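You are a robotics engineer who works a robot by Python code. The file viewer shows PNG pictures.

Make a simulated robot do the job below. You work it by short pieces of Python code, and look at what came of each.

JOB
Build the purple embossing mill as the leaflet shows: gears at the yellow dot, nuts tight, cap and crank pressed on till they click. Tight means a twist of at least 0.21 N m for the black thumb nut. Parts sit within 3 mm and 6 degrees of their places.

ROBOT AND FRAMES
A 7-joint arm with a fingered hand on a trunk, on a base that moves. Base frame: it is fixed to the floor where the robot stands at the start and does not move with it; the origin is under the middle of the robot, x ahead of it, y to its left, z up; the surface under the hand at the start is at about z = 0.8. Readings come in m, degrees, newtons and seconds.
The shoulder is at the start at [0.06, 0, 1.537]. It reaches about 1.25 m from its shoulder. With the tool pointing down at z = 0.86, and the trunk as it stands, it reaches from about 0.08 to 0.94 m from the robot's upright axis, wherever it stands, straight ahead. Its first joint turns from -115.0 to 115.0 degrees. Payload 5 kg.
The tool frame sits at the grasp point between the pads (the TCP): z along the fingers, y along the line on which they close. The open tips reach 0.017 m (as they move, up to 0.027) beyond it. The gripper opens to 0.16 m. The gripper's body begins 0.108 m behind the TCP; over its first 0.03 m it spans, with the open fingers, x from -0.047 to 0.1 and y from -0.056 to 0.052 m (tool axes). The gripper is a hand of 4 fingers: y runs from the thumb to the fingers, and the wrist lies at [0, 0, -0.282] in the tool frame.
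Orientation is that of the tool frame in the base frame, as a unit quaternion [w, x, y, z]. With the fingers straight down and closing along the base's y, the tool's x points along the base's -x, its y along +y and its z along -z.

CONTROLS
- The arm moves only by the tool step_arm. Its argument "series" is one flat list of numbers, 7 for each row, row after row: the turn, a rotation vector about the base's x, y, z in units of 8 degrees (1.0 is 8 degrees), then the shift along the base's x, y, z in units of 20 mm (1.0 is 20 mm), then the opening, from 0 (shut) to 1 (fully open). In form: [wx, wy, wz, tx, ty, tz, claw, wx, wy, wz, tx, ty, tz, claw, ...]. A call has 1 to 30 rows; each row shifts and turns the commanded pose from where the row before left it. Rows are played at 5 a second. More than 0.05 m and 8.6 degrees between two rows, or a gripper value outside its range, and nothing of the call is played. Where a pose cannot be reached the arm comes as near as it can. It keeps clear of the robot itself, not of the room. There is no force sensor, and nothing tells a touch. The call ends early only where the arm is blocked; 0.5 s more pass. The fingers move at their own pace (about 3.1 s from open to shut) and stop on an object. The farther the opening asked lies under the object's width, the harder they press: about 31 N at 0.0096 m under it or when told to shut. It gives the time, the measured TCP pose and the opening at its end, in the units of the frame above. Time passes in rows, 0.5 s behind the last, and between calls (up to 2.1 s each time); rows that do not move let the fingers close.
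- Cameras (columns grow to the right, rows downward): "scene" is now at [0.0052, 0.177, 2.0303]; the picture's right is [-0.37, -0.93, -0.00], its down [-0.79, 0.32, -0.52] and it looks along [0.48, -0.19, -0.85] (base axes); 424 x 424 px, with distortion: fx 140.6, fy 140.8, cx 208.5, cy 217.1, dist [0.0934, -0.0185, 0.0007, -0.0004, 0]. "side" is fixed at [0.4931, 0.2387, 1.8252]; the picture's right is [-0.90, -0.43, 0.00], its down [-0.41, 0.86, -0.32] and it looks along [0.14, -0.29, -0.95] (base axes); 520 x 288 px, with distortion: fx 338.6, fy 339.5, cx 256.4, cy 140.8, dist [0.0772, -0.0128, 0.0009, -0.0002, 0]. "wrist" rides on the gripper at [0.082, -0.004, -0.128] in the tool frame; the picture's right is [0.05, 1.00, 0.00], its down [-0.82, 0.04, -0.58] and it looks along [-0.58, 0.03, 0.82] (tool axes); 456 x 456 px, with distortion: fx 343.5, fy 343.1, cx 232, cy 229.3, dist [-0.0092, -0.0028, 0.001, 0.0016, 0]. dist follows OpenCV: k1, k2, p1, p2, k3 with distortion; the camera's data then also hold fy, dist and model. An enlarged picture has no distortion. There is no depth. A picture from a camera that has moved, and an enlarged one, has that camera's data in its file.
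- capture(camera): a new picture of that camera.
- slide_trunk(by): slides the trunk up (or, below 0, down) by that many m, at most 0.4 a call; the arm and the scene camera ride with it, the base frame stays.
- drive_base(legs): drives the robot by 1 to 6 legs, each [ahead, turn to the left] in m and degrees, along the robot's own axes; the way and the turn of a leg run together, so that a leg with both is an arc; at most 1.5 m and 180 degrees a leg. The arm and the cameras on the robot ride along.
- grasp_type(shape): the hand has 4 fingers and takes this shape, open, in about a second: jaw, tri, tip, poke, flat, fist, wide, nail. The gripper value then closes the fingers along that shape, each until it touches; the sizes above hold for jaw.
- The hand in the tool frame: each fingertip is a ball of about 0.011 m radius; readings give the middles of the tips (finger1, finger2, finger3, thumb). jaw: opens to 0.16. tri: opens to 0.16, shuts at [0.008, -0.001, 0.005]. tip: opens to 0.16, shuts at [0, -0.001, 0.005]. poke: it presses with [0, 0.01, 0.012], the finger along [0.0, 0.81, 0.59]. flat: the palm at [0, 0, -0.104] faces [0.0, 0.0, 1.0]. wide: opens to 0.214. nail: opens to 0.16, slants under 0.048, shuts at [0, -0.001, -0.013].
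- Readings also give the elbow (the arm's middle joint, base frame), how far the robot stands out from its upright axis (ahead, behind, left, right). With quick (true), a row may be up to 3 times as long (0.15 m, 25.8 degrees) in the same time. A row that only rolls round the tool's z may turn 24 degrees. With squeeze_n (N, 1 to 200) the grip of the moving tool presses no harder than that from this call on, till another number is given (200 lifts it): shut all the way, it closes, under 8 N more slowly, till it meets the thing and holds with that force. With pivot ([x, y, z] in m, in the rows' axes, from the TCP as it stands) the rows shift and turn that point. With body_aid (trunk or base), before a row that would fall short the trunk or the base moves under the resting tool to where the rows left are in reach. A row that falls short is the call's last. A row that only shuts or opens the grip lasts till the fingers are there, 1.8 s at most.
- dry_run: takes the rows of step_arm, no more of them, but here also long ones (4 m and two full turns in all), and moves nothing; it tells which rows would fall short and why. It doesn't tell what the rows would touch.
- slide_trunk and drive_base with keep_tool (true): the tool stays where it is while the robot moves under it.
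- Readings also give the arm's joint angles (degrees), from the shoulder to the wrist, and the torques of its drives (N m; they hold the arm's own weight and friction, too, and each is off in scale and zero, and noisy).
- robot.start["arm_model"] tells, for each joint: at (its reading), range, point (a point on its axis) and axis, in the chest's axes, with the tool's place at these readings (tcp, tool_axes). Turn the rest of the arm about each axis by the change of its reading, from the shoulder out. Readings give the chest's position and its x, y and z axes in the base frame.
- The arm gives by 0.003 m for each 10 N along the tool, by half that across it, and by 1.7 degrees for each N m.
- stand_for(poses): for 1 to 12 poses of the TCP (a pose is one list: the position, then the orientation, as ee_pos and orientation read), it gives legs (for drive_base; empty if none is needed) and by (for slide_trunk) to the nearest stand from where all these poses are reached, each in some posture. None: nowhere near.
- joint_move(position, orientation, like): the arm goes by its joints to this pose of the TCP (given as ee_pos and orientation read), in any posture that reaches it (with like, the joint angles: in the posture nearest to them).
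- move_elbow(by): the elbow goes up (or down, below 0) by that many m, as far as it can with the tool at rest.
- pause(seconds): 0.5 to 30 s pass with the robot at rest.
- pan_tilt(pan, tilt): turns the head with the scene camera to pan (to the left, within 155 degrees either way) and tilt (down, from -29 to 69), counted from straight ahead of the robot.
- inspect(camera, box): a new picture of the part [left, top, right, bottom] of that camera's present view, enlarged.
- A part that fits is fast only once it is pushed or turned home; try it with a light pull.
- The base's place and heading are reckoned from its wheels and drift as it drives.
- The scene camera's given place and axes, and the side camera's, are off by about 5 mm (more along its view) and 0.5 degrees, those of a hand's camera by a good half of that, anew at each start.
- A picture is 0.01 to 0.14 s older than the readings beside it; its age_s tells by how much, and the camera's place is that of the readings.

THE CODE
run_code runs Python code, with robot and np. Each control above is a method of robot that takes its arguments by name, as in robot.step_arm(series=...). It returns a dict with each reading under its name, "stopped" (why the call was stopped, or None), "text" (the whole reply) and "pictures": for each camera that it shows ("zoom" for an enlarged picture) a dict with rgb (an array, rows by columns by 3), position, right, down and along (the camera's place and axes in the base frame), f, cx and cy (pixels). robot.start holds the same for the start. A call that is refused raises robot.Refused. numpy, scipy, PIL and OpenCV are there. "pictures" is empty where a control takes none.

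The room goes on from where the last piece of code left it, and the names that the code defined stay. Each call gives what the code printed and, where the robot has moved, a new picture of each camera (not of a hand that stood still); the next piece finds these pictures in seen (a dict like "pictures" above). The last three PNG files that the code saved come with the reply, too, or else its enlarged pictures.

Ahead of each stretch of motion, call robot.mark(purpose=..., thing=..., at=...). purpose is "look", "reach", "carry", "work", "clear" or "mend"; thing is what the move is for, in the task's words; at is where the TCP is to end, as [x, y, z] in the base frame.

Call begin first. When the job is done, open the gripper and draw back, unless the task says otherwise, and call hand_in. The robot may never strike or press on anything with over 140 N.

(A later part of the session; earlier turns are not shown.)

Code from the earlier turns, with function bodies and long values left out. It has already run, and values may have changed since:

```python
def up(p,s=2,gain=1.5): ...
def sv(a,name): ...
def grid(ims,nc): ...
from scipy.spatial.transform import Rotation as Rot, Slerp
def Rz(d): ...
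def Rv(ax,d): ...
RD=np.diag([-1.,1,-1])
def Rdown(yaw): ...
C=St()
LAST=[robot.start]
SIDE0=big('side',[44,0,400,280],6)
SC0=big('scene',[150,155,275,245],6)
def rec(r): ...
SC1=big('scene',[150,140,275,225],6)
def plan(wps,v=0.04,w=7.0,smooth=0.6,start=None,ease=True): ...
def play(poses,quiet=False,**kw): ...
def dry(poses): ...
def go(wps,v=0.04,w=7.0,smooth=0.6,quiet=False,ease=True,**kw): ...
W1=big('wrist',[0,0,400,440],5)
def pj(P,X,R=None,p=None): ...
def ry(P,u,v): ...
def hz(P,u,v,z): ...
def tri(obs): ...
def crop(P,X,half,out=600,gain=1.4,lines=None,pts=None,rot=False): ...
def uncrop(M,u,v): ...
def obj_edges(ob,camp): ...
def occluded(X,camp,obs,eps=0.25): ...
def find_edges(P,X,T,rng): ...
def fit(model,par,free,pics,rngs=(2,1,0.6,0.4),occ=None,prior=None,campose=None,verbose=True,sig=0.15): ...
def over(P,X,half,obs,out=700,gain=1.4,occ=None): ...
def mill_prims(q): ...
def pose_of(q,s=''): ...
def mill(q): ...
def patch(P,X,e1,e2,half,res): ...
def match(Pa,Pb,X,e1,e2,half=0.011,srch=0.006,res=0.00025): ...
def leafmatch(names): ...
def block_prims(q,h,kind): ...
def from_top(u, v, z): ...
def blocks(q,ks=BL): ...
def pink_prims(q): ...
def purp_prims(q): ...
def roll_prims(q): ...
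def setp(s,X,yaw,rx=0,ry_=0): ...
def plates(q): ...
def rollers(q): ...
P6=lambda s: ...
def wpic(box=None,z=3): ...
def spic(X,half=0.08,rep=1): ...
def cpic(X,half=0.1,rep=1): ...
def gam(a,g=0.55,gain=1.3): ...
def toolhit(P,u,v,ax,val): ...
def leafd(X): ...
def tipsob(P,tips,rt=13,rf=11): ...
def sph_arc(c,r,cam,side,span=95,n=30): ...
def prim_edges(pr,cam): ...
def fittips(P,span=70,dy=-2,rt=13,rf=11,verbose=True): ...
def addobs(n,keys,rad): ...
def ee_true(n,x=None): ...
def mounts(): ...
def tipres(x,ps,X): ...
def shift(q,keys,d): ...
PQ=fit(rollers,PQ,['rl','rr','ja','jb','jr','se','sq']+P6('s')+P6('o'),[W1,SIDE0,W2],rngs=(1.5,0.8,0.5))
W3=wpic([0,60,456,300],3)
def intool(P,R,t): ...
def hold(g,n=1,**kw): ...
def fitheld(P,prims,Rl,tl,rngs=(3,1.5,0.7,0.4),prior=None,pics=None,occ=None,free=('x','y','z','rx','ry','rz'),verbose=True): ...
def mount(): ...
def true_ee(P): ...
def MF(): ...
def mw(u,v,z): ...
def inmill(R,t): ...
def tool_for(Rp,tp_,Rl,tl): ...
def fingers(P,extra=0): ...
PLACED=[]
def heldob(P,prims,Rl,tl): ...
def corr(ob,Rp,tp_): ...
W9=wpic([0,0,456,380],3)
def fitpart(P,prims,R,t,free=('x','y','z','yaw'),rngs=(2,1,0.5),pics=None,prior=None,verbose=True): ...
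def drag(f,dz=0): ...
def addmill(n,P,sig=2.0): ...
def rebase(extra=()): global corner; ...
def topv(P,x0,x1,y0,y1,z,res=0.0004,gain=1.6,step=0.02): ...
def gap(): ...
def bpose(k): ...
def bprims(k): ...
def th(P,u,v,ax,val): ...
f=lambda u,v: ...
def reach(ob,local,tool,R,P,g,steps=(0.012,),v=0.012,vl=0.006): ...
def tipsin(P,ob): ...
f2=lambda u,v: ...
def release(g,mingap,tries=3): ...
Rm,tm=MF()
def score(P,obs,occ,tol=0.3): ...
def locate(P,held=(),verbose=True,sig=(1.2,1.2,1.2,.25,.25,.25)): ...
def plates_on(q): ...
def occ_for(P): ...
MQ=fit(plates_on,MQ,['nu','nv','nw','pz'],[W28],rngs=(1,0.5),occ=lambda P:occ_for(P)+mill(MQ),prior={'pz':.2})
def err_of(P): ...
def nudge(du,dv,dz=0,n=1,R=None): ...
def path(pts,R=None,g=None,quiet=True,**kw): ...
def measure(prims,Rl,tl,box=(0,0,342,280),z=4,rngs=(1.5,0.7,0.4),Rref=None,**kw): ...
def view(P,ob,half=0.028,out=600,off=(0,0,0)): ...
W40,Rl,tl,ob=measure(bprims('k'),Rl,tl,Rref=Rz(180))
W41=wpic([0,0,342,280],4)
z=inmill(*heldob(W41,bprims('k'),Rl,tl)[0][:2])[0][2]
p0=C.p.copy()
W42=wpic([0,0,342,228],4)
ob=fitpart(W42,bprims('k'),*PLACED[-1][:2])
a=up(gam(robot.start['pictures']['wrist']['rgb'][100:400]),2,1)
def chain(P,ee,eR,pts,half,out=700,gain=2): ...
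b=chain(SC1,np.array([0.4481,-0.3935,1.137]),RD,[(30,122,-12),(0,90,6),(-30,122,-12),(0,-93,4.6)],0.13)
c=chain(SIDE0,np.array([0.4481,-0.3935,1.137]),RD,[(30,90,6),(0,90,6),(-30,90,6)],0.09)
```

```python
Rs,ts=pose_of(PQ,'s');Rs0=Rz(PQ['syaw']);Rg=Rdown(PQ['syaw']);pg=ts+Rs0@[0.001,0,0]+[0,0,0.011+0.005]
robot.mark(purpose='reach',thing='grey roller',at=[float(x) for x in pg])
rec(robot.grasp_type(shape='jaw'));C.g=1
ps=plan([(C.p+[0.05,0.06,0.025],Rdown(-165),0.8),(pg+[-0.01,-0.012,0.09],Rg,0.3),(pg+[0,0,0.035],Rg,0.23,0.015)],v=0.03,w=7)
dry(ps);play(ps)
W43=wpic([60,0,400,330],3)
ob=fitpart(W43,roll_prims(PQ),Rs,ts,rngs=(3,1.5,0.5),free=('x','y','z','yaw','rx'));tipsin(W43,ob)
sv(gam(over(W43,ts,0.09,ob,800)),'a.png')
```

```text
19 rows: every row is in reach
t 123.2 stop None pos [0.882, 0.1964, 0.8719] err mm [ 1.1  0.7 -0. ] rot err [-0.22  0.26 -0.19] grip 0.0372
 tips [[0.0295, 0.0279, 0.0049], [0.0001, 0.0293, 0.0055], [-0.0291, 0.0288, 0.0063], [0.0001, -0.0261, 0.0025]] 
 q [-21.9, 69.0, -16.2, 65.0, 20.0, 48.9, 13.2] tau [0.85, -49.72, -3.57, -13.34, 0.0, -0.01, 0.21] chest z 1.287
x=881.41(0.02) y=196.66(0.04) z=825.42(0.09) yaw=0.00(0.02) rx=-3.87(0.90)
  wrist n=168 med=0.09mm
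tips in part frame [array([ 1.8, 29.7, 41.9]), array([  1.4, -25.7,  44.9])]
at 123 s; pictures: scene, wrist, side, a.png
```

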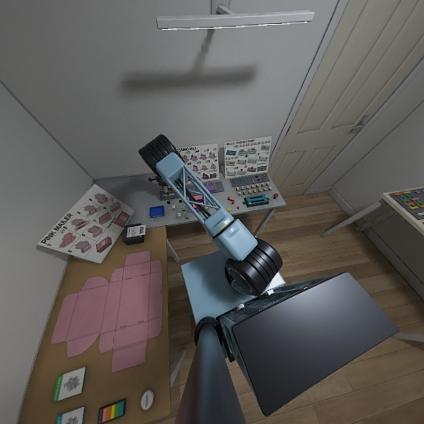

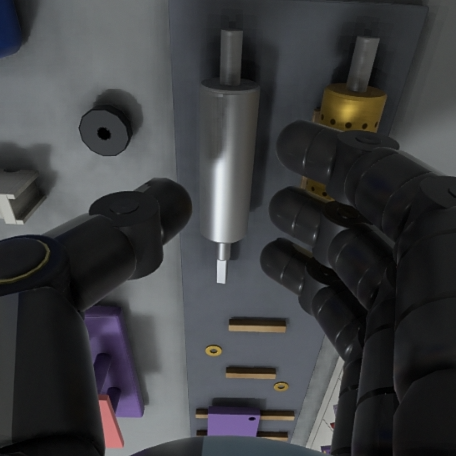

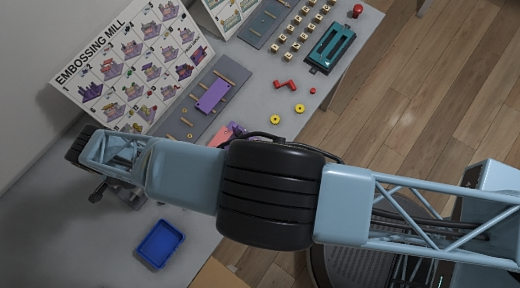

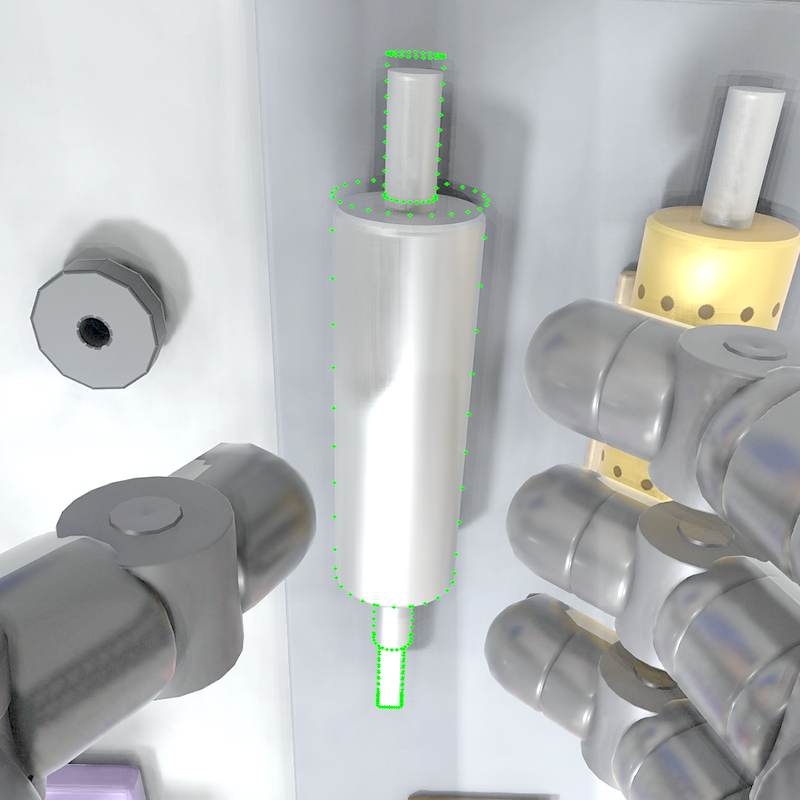

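```python
def multifit(P,prims,R,t,offs,**kw):
    res=[]
    for o in offs:
        try: ob=fitpart(P,prims,R,t+R@np.array(o)/1000,verbose=False,**kw)
        except Exception as e: continue
        res.append((score(P,ob,fingers(P,1)),ob))
    res.sort(key=lambda a:-a[0]);print('scores',[round(a[0]) for a in res],'shift',np.round(R.T@(res[0][1][0][1]-t)*1000,2));return res[0][1]
ob=multifit(W43,roll_prims(PQ),Rs0,ts,[(a,0,b) for a in(-1,1,2.5) for b in(-1,1)],rngs=(1.2,0.7,0.4),free=('x','y','z','yaw'),prior={'z':0.3});tipsin(W43,ob)
sv(gam(over(W43,ts,0.09,ob,800),0.9)[:, 250:550],'a.png')
```

```text
scores [119, 114, 96, 80, 72, 63] shift [2.65 0.31 1.66]
tips in part frame [array([-1. , 29.8, 44.7]), array([ -1.3, -25.6,  47.8])]
at 123 s; pictures: a.png
```

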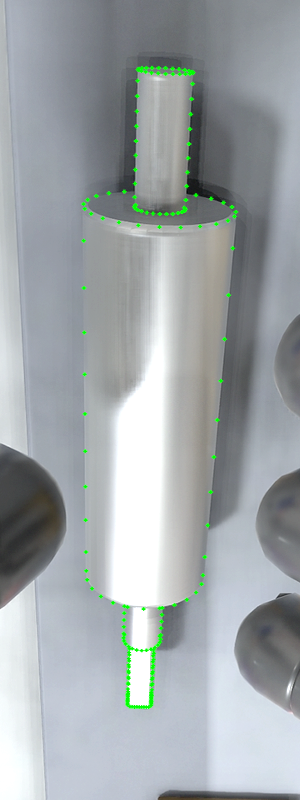

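```python
Rg=ob[0][0]@RD
reach(ob,[1,0,10.5],[0,1.0,4.3],Rg,W43,0.25)
W44=wpic([100,0,350,330],3)
ob=multifit(W44,roll_prims(PQ),*ob[0][:2],[(a,0,b) for a in(-1.5,0,1.5) for b in(-1,1)],rngs=(1.2,0.7,0.4),free=('x','y','z','yaw'),prior={'z':0.5});tipsin(W44,ob)
sv(gam(over(W44,ts,0.09,ob,700),0.9)[:, 150:550],'a.png')
```

```text
t 124.7 stop None pos [0.8784, 0.1947, 0.8363] err mm [-0.6  0.8 -0.2] rot err [-0.22  0.26 -0.15] grip 0.0399
 tips [[0.0303, 0.0307, 0.0058], [0.0001, 0.0311, 0.0064], [-0.0301, 0.0295, 0.0063], [-0.0006, -0.0331, 0.0041]] 
 q [-21.5, 71.8, -15.5, 64.0, 20.1, 47.0, 13.2] tau [1.2, -49.44, -3.91, -13.49, 0.04, 0.04, 0.2] chest z 1.287
scores [119, 119, 111, 110, 109, 92] shift [ 0.73 -0.69 -0.74]
tips in part frame [array([ 0.7, 29.4,  6.8]), array([  1. , -34.8,   9.3])]
at 125 s; pictures: scene, wrist, side, a.png
```

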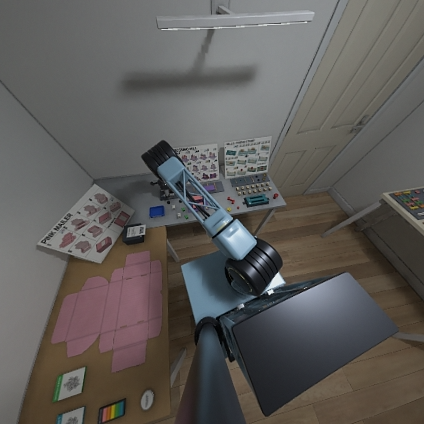

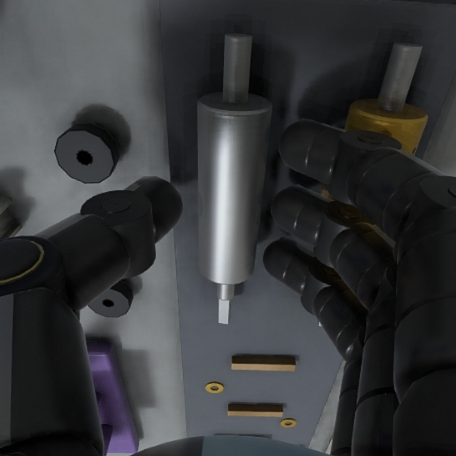

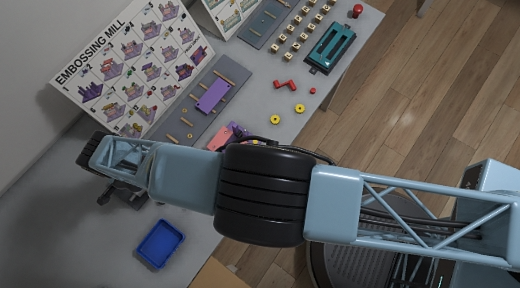

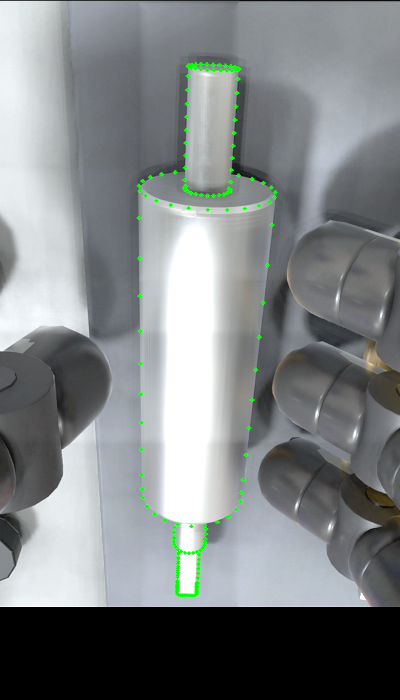

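```python
p1=C.p+ob[0][0]@[0,0.0012,0.0012]
play([(p1,C.R,0.25),(p1,C.R,0.0)],squeeze_n=18)
hold(0.0,1)
robot.mark(purpose='carry',thing='grey roller',at=[0.70,0.0,0.878])
eR,ee=true_ee(W44);Rl=eR.T@ob[0][0];tl=eR.T@(ob[0][1]-ee)*1000+[0,-1.2,1.5]
go([(C.p+[0,0,0.008],None,0,0.005),(C.p+[0,0,0.035],None,0,0.015)])
W45=wpic([100,0,350,330],3);eR,ee=true_ee(W45)
ob=multifit(W45,roll_prims(PQ),eR@Rl,ee+eR@tl/1000,[(a,c,b) for a in(-1,1) for b in(-2,0,2) for c in(-1.5,1.5)],rngs=(1.5,0.7,0.4),free=('x','y','z','yaw','rx','ry'),prior={'rx':4});tipsin(W45,ob)
Rl=eR.T@ob[0][0];tl=eR.T@(ob[0][1]-ee)*1000;print(tl,Rot.from_matrix(Rl@RD).as_rotvec(degrees=True))
sv(gam(over(W45,ob[0][1],0.09,ob,700),0.9)[:, 150:550],'a.png')
```

```text
t 126.3 stop None pos [0.881, 0.1942, 0.8354] err mm [ 0.8  0.5 -2.3] rot err [-0.31  0.19 -0.15] grip 0.0234
 tips [[0.0297, 0.0209, 0.006], [0.0003, 0.022, 0.006], [-0.03, 0.0216, 0.0063], [-0.0005, -0.0227, 0.0026]] 
 q [-21.4, 71.8, -15.6, 63.8, 20.1, 47.1, 13.2] tau [-0.01, -49.48, -3.31, -11.79, 0.04, 0.46, 0.28] chest z 1.287
t 126.6 stop None pos [0.8811, 0.1942, 0.8357] err mm [ 0.9  0.5 -2. ] rot err [-0.31  0.19 -0.15] grip 0.0225
 tips [[0.0297, 0.0209, 0.006], [-0.0001, 0.0213, 0.0061], [-0.0299, 0.0213, 0.0069], [-0.0005, -0.0227, 0.0026]] 
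 q [-21.4, 71.8, -15.6, 63.8, 20.1, 47.1, 13.2] tau [0.92, -48.62, -2.39, -11.78, 0.21, 0.47, 0.38] chest z 1.287
t 128.3 stop None pos [0.881, 0.1938, 0.8721] err mm [ 0.8  0.1 -0.6] rot err [-0.22  0.26 -0.15] grip 0.0001
 tips [[0.0306, 0.0095, 0.0061], [-0.0004, 0.0092, 0.0058], [-0.0293, 0.0086, 0.0065], [-0.0009, -0.0125, 0.0038]] 
 q [-21.6, 68.8, -15.8, 65.5, 19.6, 48.5, 13.3] tau [0.53, -49.04, -3.55, -12.9, 0.04, 0.05, 0.3] chest z 1.287
scores [21, 21, 20, 20, 18, 17, 14, 14, 13, 13, 13, 13] shift [-2.23  3.4   2.82]
tips in part frame [array([3.2, 5.2, 6.3]), array([  2.5, -16.5,   8.4])]
[ 2.89660676  3.88580407 11.91798898] [-0.154549    3.50124069 -2.72353324]
at 128 s; pictures: scene, wrist, side, a.png
```

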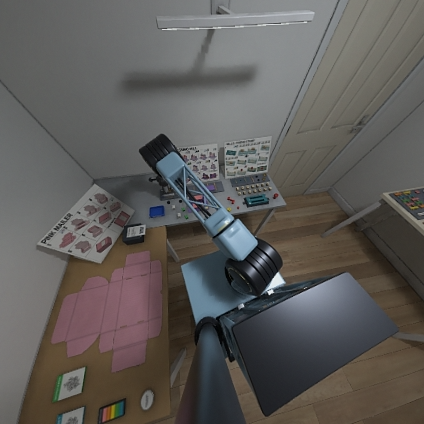

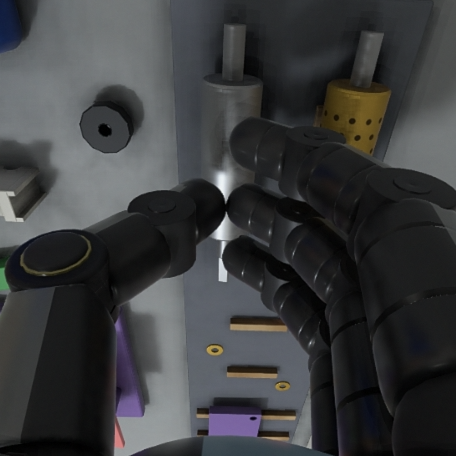

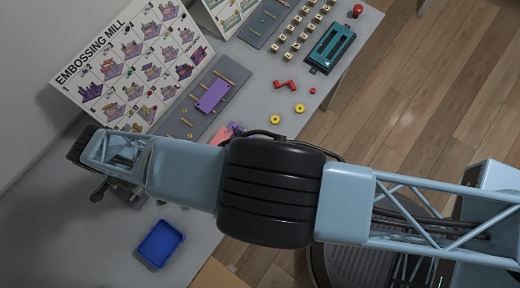

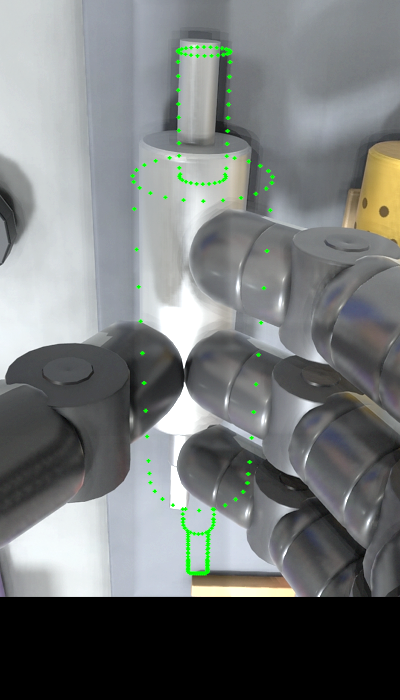

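```python
s=seen['wrist'];Wc=wpic([228,100,456,330],2)
f=lambda u,v:(np.array([(u-s['cx'])/s['f'],(v-s['cy'])/s['fy']])*Wc.f+[Wc.cx,Wc.cy])
print('closed f1 DIP',th(Wc,*f(320,133),0,43),'PIP',th(Wc,*f(412,182),0,43.5),'thumb DIP',th(Wc,*f(159,203),0,15),'PIP',th(Wc,*f(56,256),0,16))
ee0=np.array([0.4481,-0.3935,1.137])
crop(SC1,ee0+RD@[0,0,-0.05],0.13,700);M1=crop.M
def th2(P,uv,ee,eR,val):
    o=eR.T@(P.p-ee);d=eR.T@ry(P,*uv);return np.round((o+(val/1000-o[0])/d[0]*d)*1000,1)
print('idle PIP',th2(SC1,uncrop(M1,252,452),ee0,RD,43),th2(SC1,uncrop(M1,157,335),ee0,RD,-17),'DIP',th2(SC1,uncrop(M1,158,530),ee0,RD,43),th2(SC1,uncrop(M1,68,417),ee0,RD,-17),'tip',th2(SC1,uncrop(M1,78,566),ee0,RD,30))
a=crop(SC0,ee0+RD@[0,0.05,-0.05],0.08,700,2);M0=crop.M
sv(grid([a,gam(Wc.rgb)],2),'a.png')
```

```text
closed f1 DIP [ 43.   29.9 -15.5] PIP [ 43.5  45.8 -50.5] thumb DIP [ 15.  -25.1 -19.1] PIP [ 16.  -48.7 -52.3]
idle PIP [ 43.   78.2 -67.9] [-17.   79.7 -69.8] DIP [ 43.  106.  -39.2] [-17.  106.9 -39. ] tip [ 30.  122.7 -13.1]
at 128 s; pictures: a.png
```

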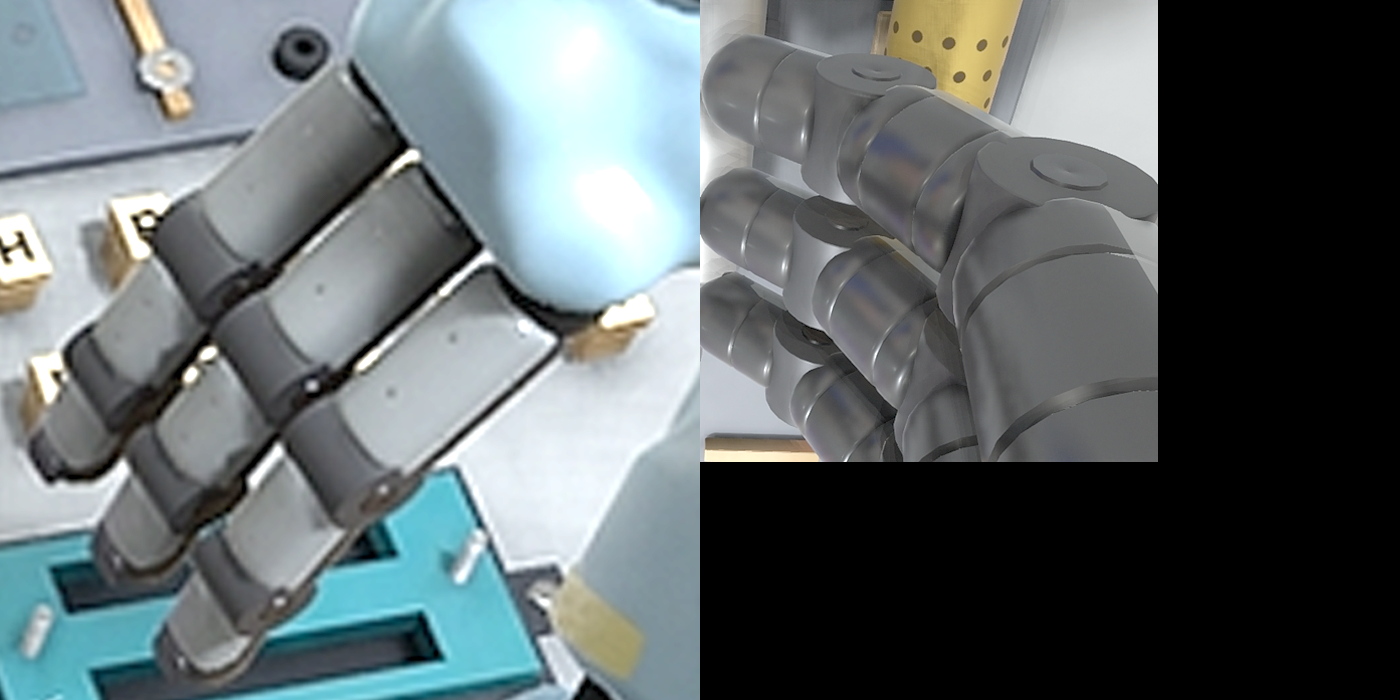

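```python
print('open PIP',th2(SC0,uncrop(M0,383,491),ee0,RD,43.5),th2(SC0,uncrop(M0,313,386),ee0,RD,13.5),'DIP',th2(SC0,uncrop(M0,279,602),ee0,RD,43),'tip',th2(SC0,uncrop(M0,190,655),ee0,RD,30))
def circ3(p):
    p=np.array(p,float);A_=np.c_[2*p,np.ones(len(p))];x=np.linalg.lstsq(A_,(p**2).sum(1),rcond=None)[0];return x[:2],np.sqrt(x[2]+x[0]**2+x[1]**2)
print(circ3([(45.8,-50.5),(59.4,-50.3),(79,-68.5)]))
```

```text
open PIP [ 43.5  72.  -64.7] [ 13.5  72.2 -65.1] DIP [ 43.   86.9 -26.9] tip [30.  91.8 12.7]
(array([ 52.98908686, -76.85790646]), np.float64(27.320728445025654))
at 128 s; pictures: none, as the robot has not moved
```

```python
robot.mark(purpose='mend',thing='grey roller (grip it by its shaft ends)',at=[0.879,0.186,0.827])
rec(robot.grasp_type(shape='tip'));C.g=1
Rg=Rdown(PQ['syaw']+90)
cen=(PQ['se']-PQ['jb'])/2
pg=ts+Rs0@[cen/1000,0,0]+[0,0,0.005]
go([(pg+[0,0,0.045],Rg,1.0),(pg+[0,0,0.024],Rg,1.0,0.012)],w=8)
W46=wpic([0,100,456,280],3)
ob=multifit(W46,roll_prims(PQ),Rs0,ts,[(a,c,0) for a in(-2,0,2) for c in(-2,0,2)],rngs=(1.5,0.7,0.4),free=('x','y','z','yaw'),prior={'z':0.5});tipsin(W46,ob)
sv(gam(over(W46,ob[0][1],0.11,ob,1300),0.9)[450:850],'a.png')
```

```text
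t 132.8 stop None pos [0.879, 0.1868, 0.8496] err mm [-0.2  0.3 -0.3] rot err [-0.24 -0.09 -0.26] grip 0.1595
 tips [[0.0297, 0.1252, -0.0148], [-0.0002, 0.0908, 0.0065], [-0.0302, 0.1236, -0.0138], [-0.0003, -0.093, 0.004]] 
 q [-11.3, 69.1, 2.9, 65.5, -4.1, 45.4, -63.9] tau [0.99, -49.45, 1.36, -12.55, 0.07, -0.1, 0.23] chest z 1.2856
scores [107, 107, 68, 63, 45, 43, 42, 33, 32] shift [0.72 1.96 1.04]
tips in part frame [array([-80.4,   0.3,  20.1]), array([103.4,  -0.6,  23.3])]
at 133 s; pictures: scene, wrist, side, a.png
```

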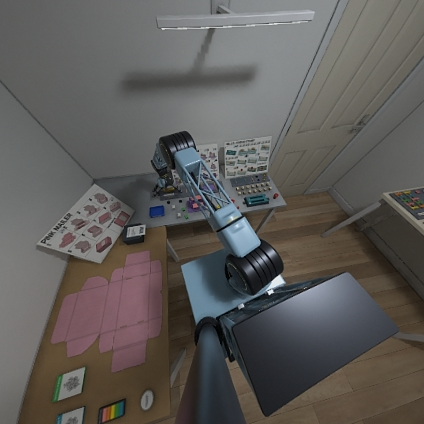

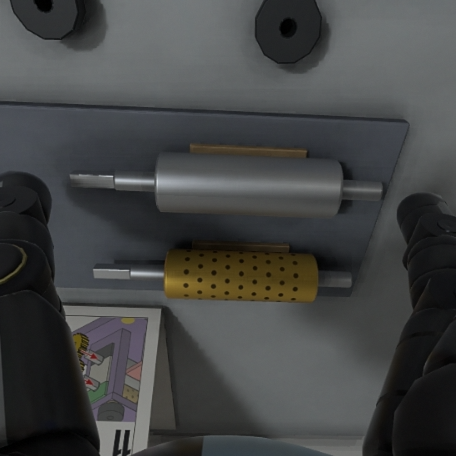

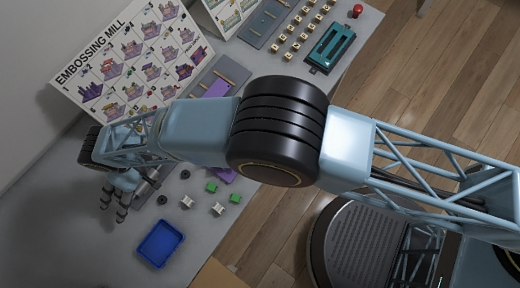

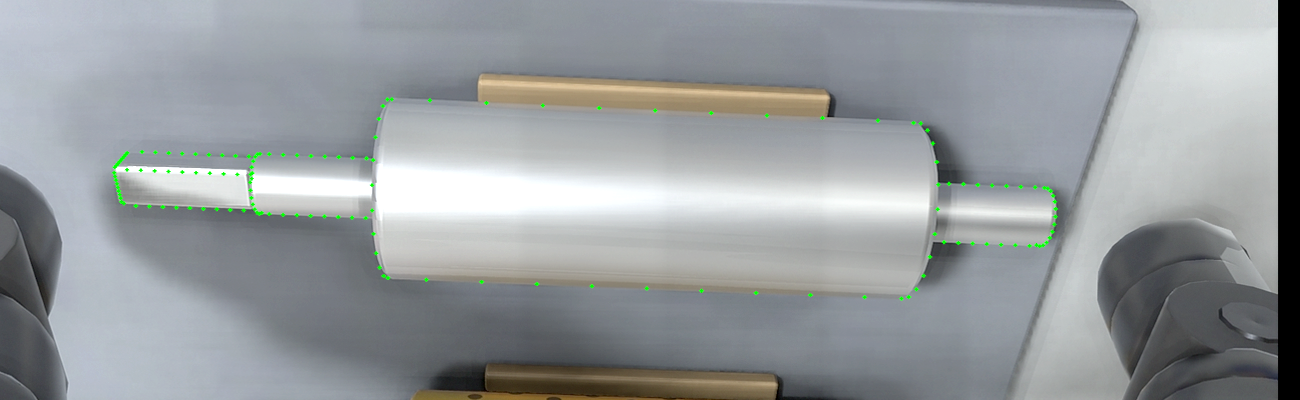

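```python
robot.mark(purpose='reach',thing='grey roller',at=[0.879,0.186,0.827])
Rg=Rv(ob[0][0][:,1],0.8)@C.R
p1=C.p+[0,0,-0.0213]
go([(p1+[0,0,0.008],Rg,1.0),(p1,Rg,1.0,0.004)],v=0.008)
W47=wpic([0,100,456,280],3)
ob=multifit(W47,roll_prims(PQ),*ob[0][:2],[(a,c,0) for a in(-1.5,0,1.5) for c in(-1.5,0,1.5)],rngs=(1.5,0.7,0.4),free=('x','y','z','yaw','rx'),prior={'z':0.5,'rx':3});tipsin(W47,ob)
sv(gam(over(W47,ob[0][1],0.11,ob,1300),0.9)[450:850],'a.png')
```

```text
t 134.2 stop None pos [0.8796, 0.1885, 0.828] err mm [ 0.4  2.  -0.6] rot err [-0.02 -0.27 -0.39] grip 0.1595
 tips [[0.0297, 0.1252, -0.0148], [-0.0002, 0.0908, 0.0065], [-0.0302, 0.1236, -0.0138], [-0.0003, -0.093, 0.004]] 
 q [-10.8, 70.8, 3.5, 65.0, -3.9, 43.7, -64.4] tau [0.38, -49.48, 1.11, -12.49, 0.08, -0.13, 0.31] chest z 1.2856
scores [126, 126, 126, 126, 126, 116, 53, 52, 48] shift [ 0.02 -1.   -0.66]
tips in part frame [array([-81.4,   0.9,   0.8]), array([102.4,  -0.2,   1.1])]
at 134 s; pictures: scene, wrist, side, a.png
```

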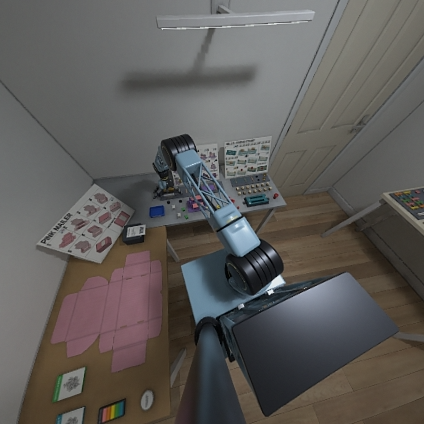

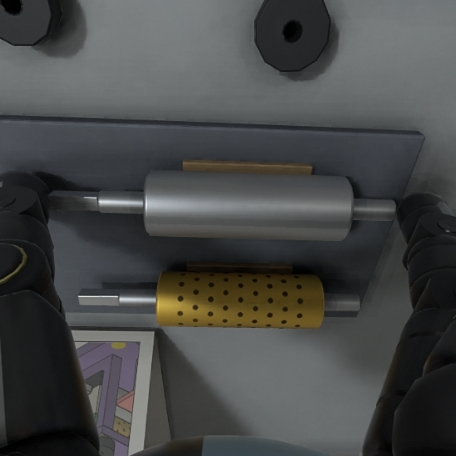

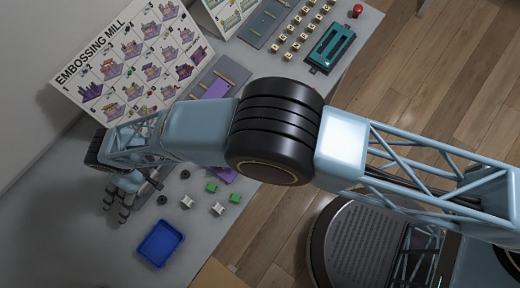

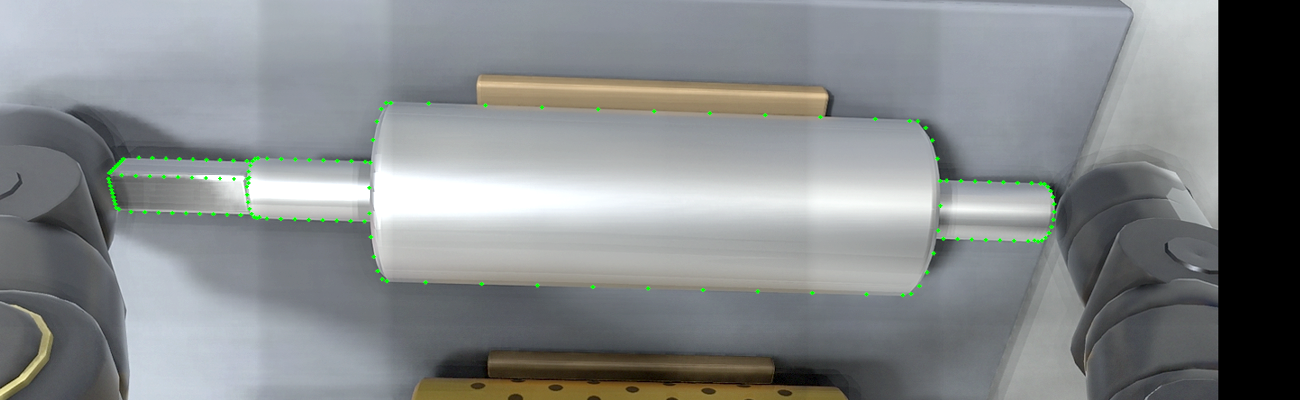

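```python
p1=C.p+[0,0,-0.001]
play([(p1,C.R,1.0),(p1,C.R,0.0)],squeeze_n=15)
if LAST[0]['fingertips'][0][1]>0.115: hold(0.0,1)
eR,ee=true_ee(W47);Rl=eR.T@ob[0][0];tl=eR.T@(ob[0][1]-ee)*1000+[0,0,-1]
robot.mark(purpose='carry',thing='grey roller',at=[0.699,-0.01,0.857])
go([(C.p+[0,0,0.006],None,0,0.003),(C.p+[0,0,0.016],None,0,0.008)])
def heldfit(P,prims,Rl,tl,offs,**kw):
    eR,ee=true_ee(P);ob=multifit(P,prims,eR@Rl,ee+eR@tl/1000,offs,**kw)
    return eR.T@ob[0][0],eR.T@(ob[0][1]-ee)*1000,ob
W48=wpic([0,100,456,280],3)
Rl,tl,ob=heldfit(W48,roll_prims(PQ),Rl,tl,[(a,0,b) for a in(-2,0,2) for b in(-2,0,2)],rngs=(1.5,0.7,0.4),free=('x','y','z','yaw','rx','ry'),prior={'rx':4});tipsin(W48,ob)
print(tl,inmill(*ob[0][:2])[1])
sv(gam(over(W48,ob[0][1],0.11,ob,1300),0.9)[450:850],'a.png')
```

```text
t 135.7 stop None pos [0.88, 0.1863, 0.8283] err mm [ 0.8 -0.2  0.7] rot err [-0.02 -0.27 -0.39] grip 0.1537
 tips [[0.0301, 0.1078, -0.0025], [-0.0002, 0.0844, 0.0065], [-0.0298, 0.1081, -0.0017], [0.0005, -0.0894, 0.0051]] 
 q [-10.8, 70.8, 3.5, 65.0, -3.9, 43.7, -64.4] tau [-0.57, -49.02, 1.63, -12.65, 0.24, -0.02, 0.28] chest z 1.2856
t 137.5 stop None pos [0.8803, 0.1884, 0.8447] err mm [1.1 1.9 1.1] rot err [-0.47 -0.22 -0.39] grip 0.138
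 tips [[0.0301, 0.0947, 0.0051], [0.0002, 0.062, 0.0113], [-0.0302, 0.095, 0.0055], [0.0001, -0.0706, 0.008]] 
 q [-11.0, 69.4, 3.3, 65.7, -4.1, 44.6, -64.0] tau [2.13, -47.37, -0.76, -12.41, -0.2, -0.02, 0.27] chest z 1.2856
scores [40, 30, 27, 21, 19, 16, 10, 9, 8] shift [  1.63   4.55 -15.63]
tips in part frame [array([-51.2,  -7.9,  19.9]), array([79.4, -0.3, -2.2])]
[-5.34387853  7.58970354 20.70038069] [  3.5460087  -10.56885691  -4.68320559]
at 137 s; pictures: scene, wrist, side, a.png
```

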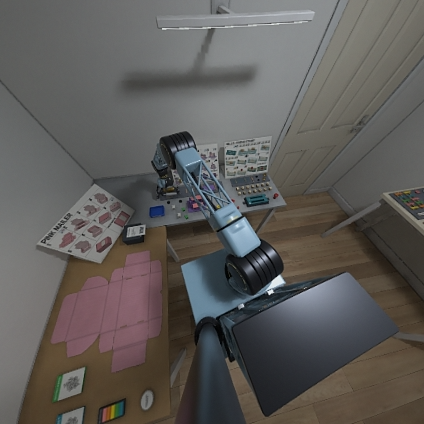

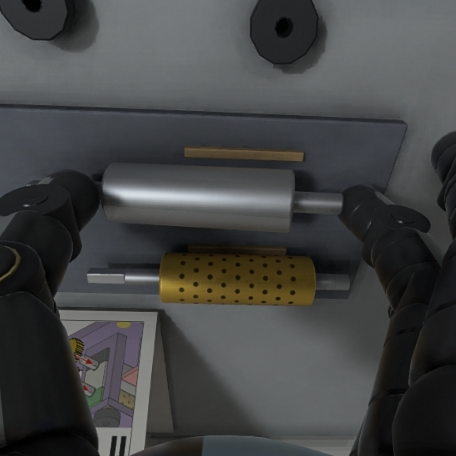

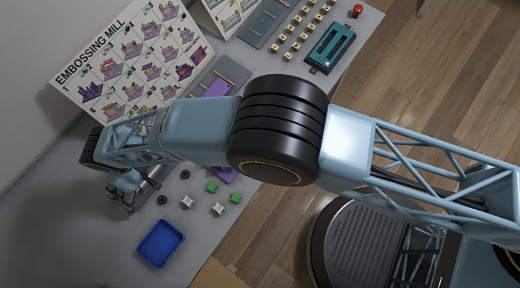

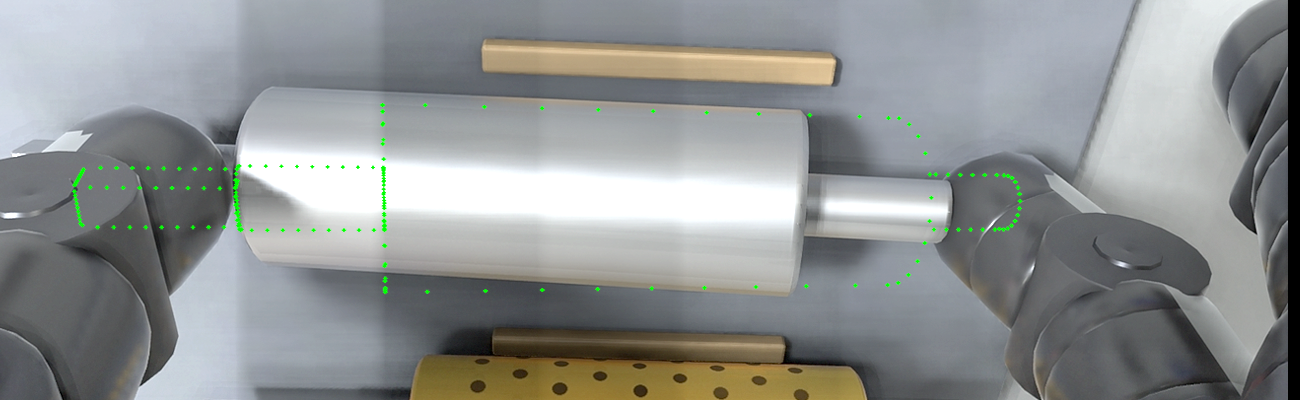

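```python
eR,ee=true_ee(W48)
res=[]
for du in(18,21,24):
    for dz in(2,5):
        R_=Rs0@Rv([0,1,0],5 if dz==5 else 2)
        o=fitpart(W48,roll_prims(PQ),R_,ts+Rs0@np.array([du,0,dz])/1000,free=('x','y','z','yaw','ry'),rngs=(3,1.5,0.6),verbose=False);res.append((score(W48,o,fingers(W48,1)),o))
res.sort(key=lambda a:-a[0]);ob=res[0][1];print([round(a[0]) for a in res]);tipsin(W48,ob)
print(Rs0.T@(ob[0][1]-ts)*1000,Rot.from_matrix(Rs0.T@ob[0][0]).as_rotvec(degrees=True))
SD=spic([0.87,0.14,0.82],0.09);SC=cpic([0.87,0.17,0.82],0.12,2)
sv(gam(over(W48,ob[0][1],0.11,ob,1300),0.9)[450:850],'a.png')
sv(grid([over(SD,[0.87,0.14,0.82],0.09,ob,600,2),over(SC,[0.87,0.17,0.82],0.12,ob,600,2)],2),'b.png')
```

```text
[42, 25, 24, 24, 20, 19]
tips in part frame [array([-73.5,  10.5, -10.1]), array([55.7, -3.2, 16.5])]
[21.29392569 -1.3503602   9.65262431] [-0.51915064 10.55783214  5.61420036]
at 137 s; pictures: a.png, b.png
```

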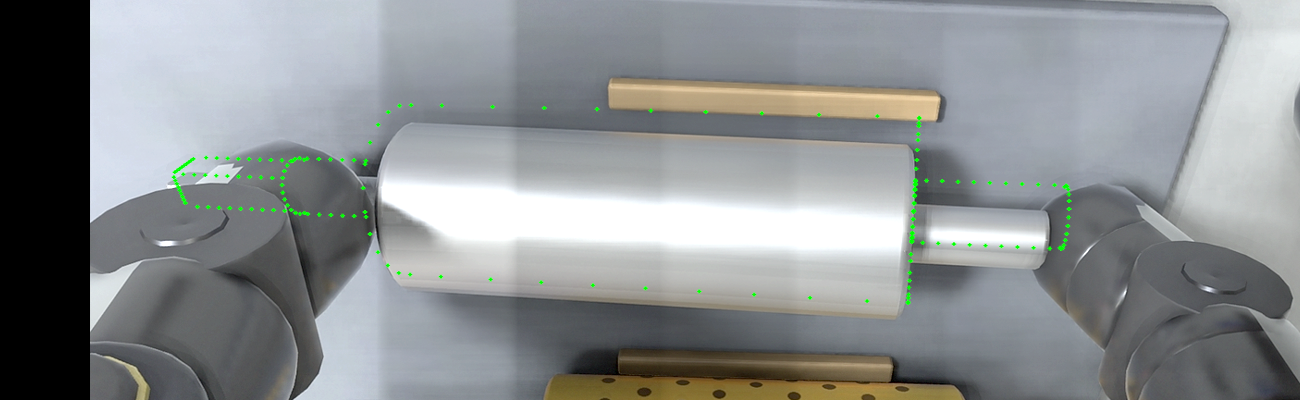

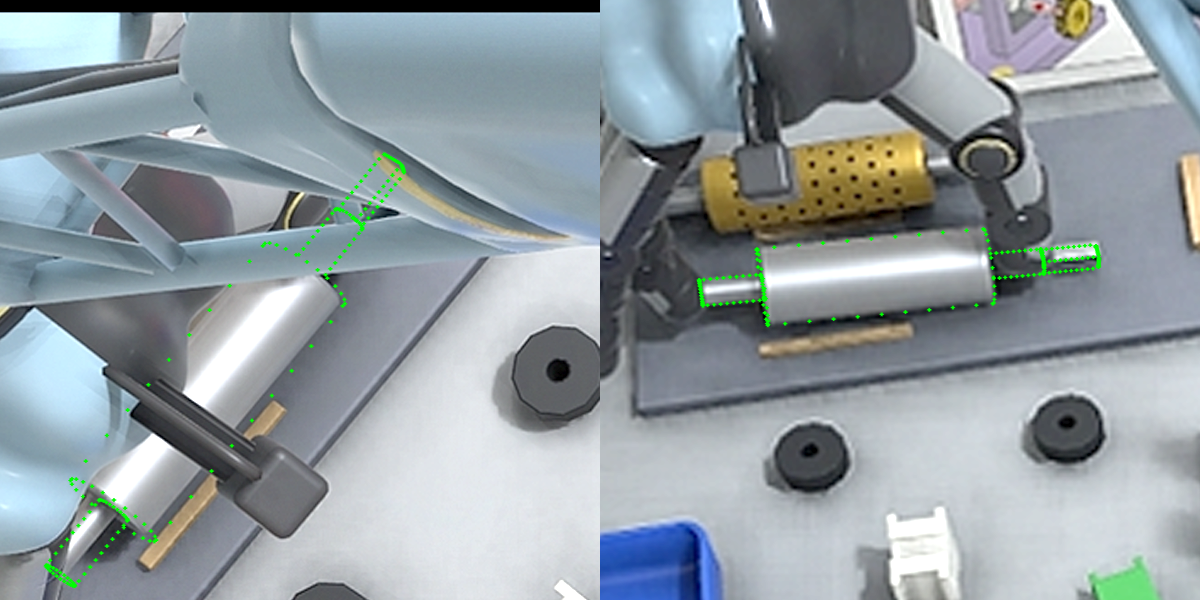

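```python
crop(W48,ob[0][1],0.11,1300);Mw=crop.M;crop(SC,[0.87,0.17,0.82],0.12,600);Ms=crop.M
Lft=tri([(W48,uncrop(Mw,1044,240+450)),(SC,uncrop(Ms,100,291))]);Rgt=tri([(W48,uncrop(Mw,392,205+450)),(SC,uncrop(Ms,392,263))])
print(Rs0.T@(Lft-ts)*1000,Rs0.T@(Rgt-ts)*1000)
res=[]
for z0 in(0,5,10,14):
    a=hz(W48,*uncrop(Mw,1044,690),ts[2]+z0/1000+0.001);b=hz(W48,*uncrop(Mw,392,655),ts[2]+0.001);d=(b-a);L=np.linalg.norm(d);d/=L
    R_=Rz(np.degrees(np.arctan2(d[1],d[0])))@Rv([0,1,0],-np.degrees(np.arcsin(d[2])))
    o=fitpart(W48,roll_prims(PQ),R_,(a+b)/2+d*0.0116,free=('x','y','z','yaw','ry'),rngs=(1.5,0.8,0.5),verbose=False);res.append((score(W48,o,fingers(W48,1)),o));print(z0,L,res[-1][0])
res.sort(key=lambda a:-a[0]);ob=res[0][1];tipsin(W48,ob)
print(Rs0.T@(ob[0][1]-ts)*1000,Rot.from_matrix(Rs0.T@ob[0][0]).as_rotvec(degrees=True))
sv(gam(over(W48,ob[0][1],0.11,ob,1300),0.9)[450:850],'a.png')
```

```text
[-47.33029459   3.5732278   10.14765089] [66.70159242  4.14452139  2.98725963]
0 0.11917529376484885 47.48109316054319
5 0.1172003796199017 47.48946169859947
10 0.11552098275732851 47.48487057748669
14 0.11439906089560925 41.188026014145386
tips in part frame [array([-74.6,   2. ,  -3.3]), array([56.1, -6.8, 17.5])]
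[20.87275208  4.38343376  6.15572611] [-0.24118195  7.96110557  3.46490407]
at 137 s; pictures: a.png
```

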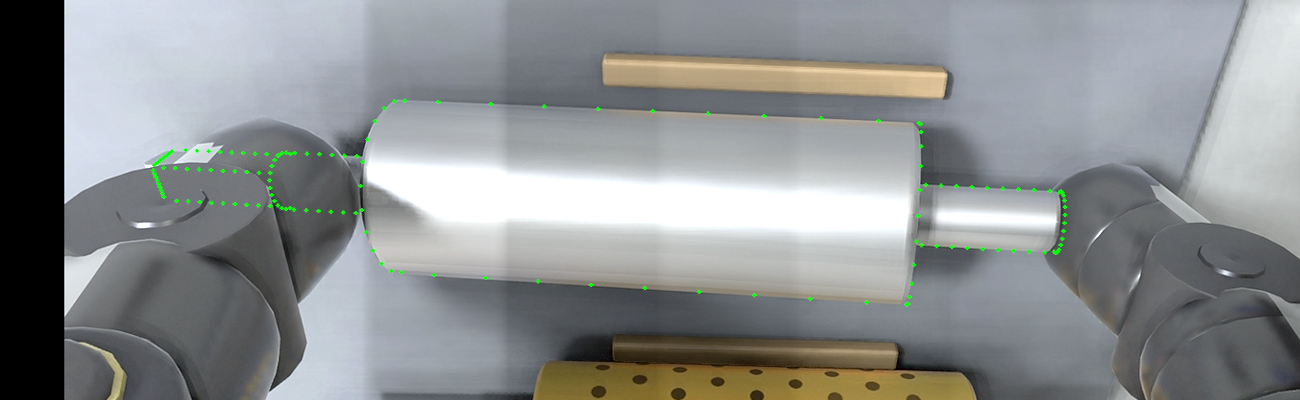

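```python
robot.mark(purpose='mend',thing='grey roller (lay it back in its cradle)',at=[0.879,0.186,0.838])
t=np.array(LAST[0]['fingertips']);piv=C.p+C.R@t[3];p0,R0=C.p.copy(),C.R.copy()
ps=[]
for f in(0.2,0.5,0.8,1.0):
    D=Rv(Rs0[:,1],-6*f);ps.append((piv+D@(p0-piv)+Rs0@[0,-0.002*f,0.0008*f],D@R0,0.0))
play(ps,quiet=True)
p1,R1=C.p.copy(),C.R.copy()
play([(p1+[0,0,0.001],R1,1.0),(p1+[0,0,0.002],R1,1.0),(p1+[0,0,0.002],R1,1.0),(p1+[0,0,0.003],R1,1.0)]);print(gap())
W49=wpic([0,100,456,280],2)
sv(gam(W49.rgb),'a.png')
```

```text
t 139.9 stop None pos [0.8775, 0.188, 0.8396] err mm [ 0.1  0.6 -0.4] rot err [-0.21 -0.   -0.16] grip 0.1548
 tips [[0.03, 0.1149, -0.0058], [0.0006, 0.0866, 0.0073], [-0.0301, 0.1168, -0.0073], [-0.0004, -0.0873, 0.0061]] 
 q [-14.6, 71.0, -0.1, 62.7, -6.2, 48.7, -60.5] tau [0.93, -50.09, 0.67, -13.76, 0.0, 0.02, 0.11] chest z 1.2856
149.9
at 140 s; pictures: scene, wrist, side, a.png
```

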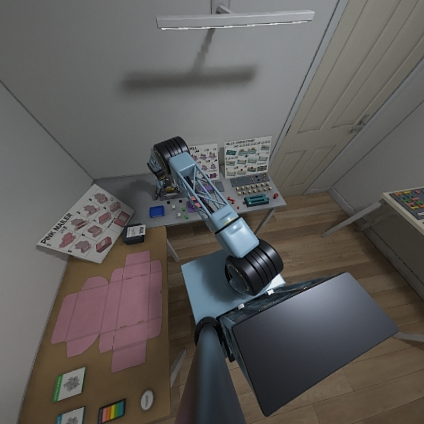

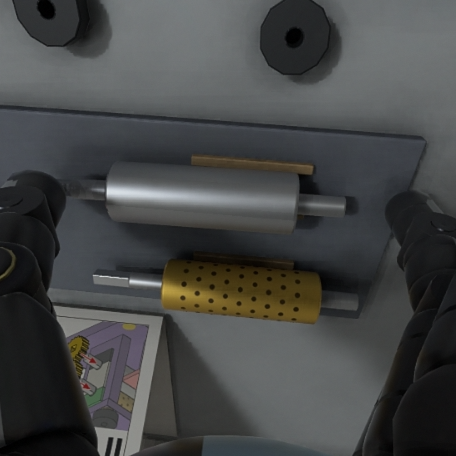

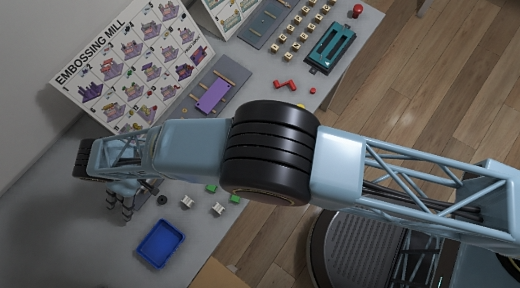

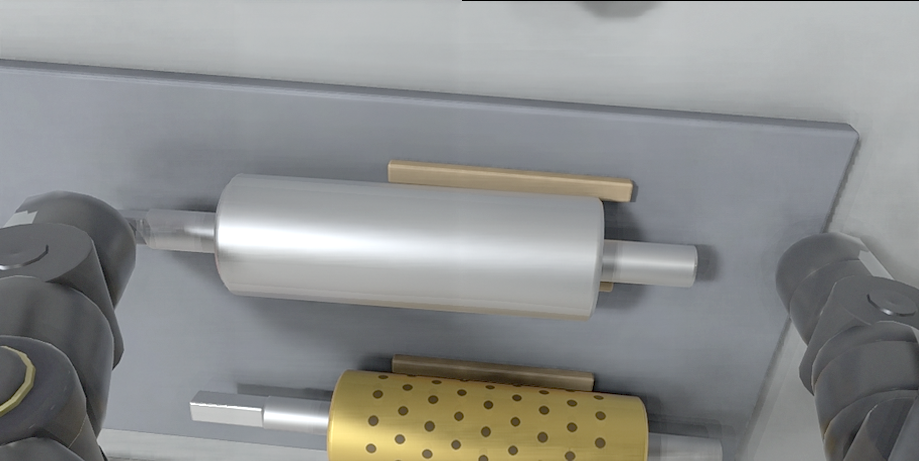

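```python
ts2=ts+Rs0@[0.021,0,0];Rg=Rdown(PQ['syaw']);pg=ts2+[0,0,0.005]
robot.mark(purpose='reach',thing='grey roller',at=[float(x) for x in pg])
go([(C.p+[0,0,0.03],Rdown(-10),1.0,0.015)],quiet=True)
rec(robot.grasp_type(shape='jaw'));C.g=1
go([(pg+[0,0,0.055],Rdown(-55),0.62),(pg+[0,0,0.045],Rg,0.3),(pg+[0,0,0.035],Rg,0.26,0.005)],w=7)
W50=wpic([60,0,400,330],3)
res=[]
for du in(0,2,4):
    for rx in(-30,0,30):
        o=fitpart(W50,roll_prims(PQ),Rs0@Rv([1,0,0],rx),ts2+Rs0@np.array([du,0,1])/1000,free=('x','y','z','yaw','rx'),rngs=(2,1,0.5),prior={'z':0.4},verbose=False);res.append((score(W50,o,fingers(W50,1)),o))
res.sort(key=lambda a:-a[0]);ob=res[0][1];print([round(a[0]) for a in res])
print(Rs0.T@(ob[0][1]-ts)*1000,Rot.from_matrix(Rs0.T@ob[0][0]).as_rotvec(degrees=True))
SC=cpic([0.87,0.10,0.82],0.05,2)
sv(grid([gam(over(W50,ob[0][1],0.09,ob,700),0.9),gam(crop(wpic([190,230,266,306],6),ob[0][1]+ob[0][0]@[0.077,0,0],0.02,500,1),0.9)],2),'a.png')
```

```text
t 146.0 stop None pos [0.8778, 0.1772, 0.8593] err mm [ 0.5  1.2 -1.6] rot err [-0.22  0.26 -0.35] grip 0.0403
 tips [[0.0295, 0.0298, 0.0058], [-0.0004, 0.03, 0.005], [-0.0298, 0.0296, 0.0061], [-0.0001, -0.0311, 0.0037]] 
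 q [-20.5, 69.1, -15.6, 66.5, 20.0, 47.1, 11.7] tau [0.61, -49.32, -4.68, -12.5, 0.13, -0.09, 0.17] chest z 1.2883
[123, 123, 121, 120, 120, 112, 110, 110, 109]
[24.29078568 -0.74007192 -0.24573624] [16.12112921  0.13693757  0.96692038]
at 146 s; pictures: scene, wrist, side, a.png
```

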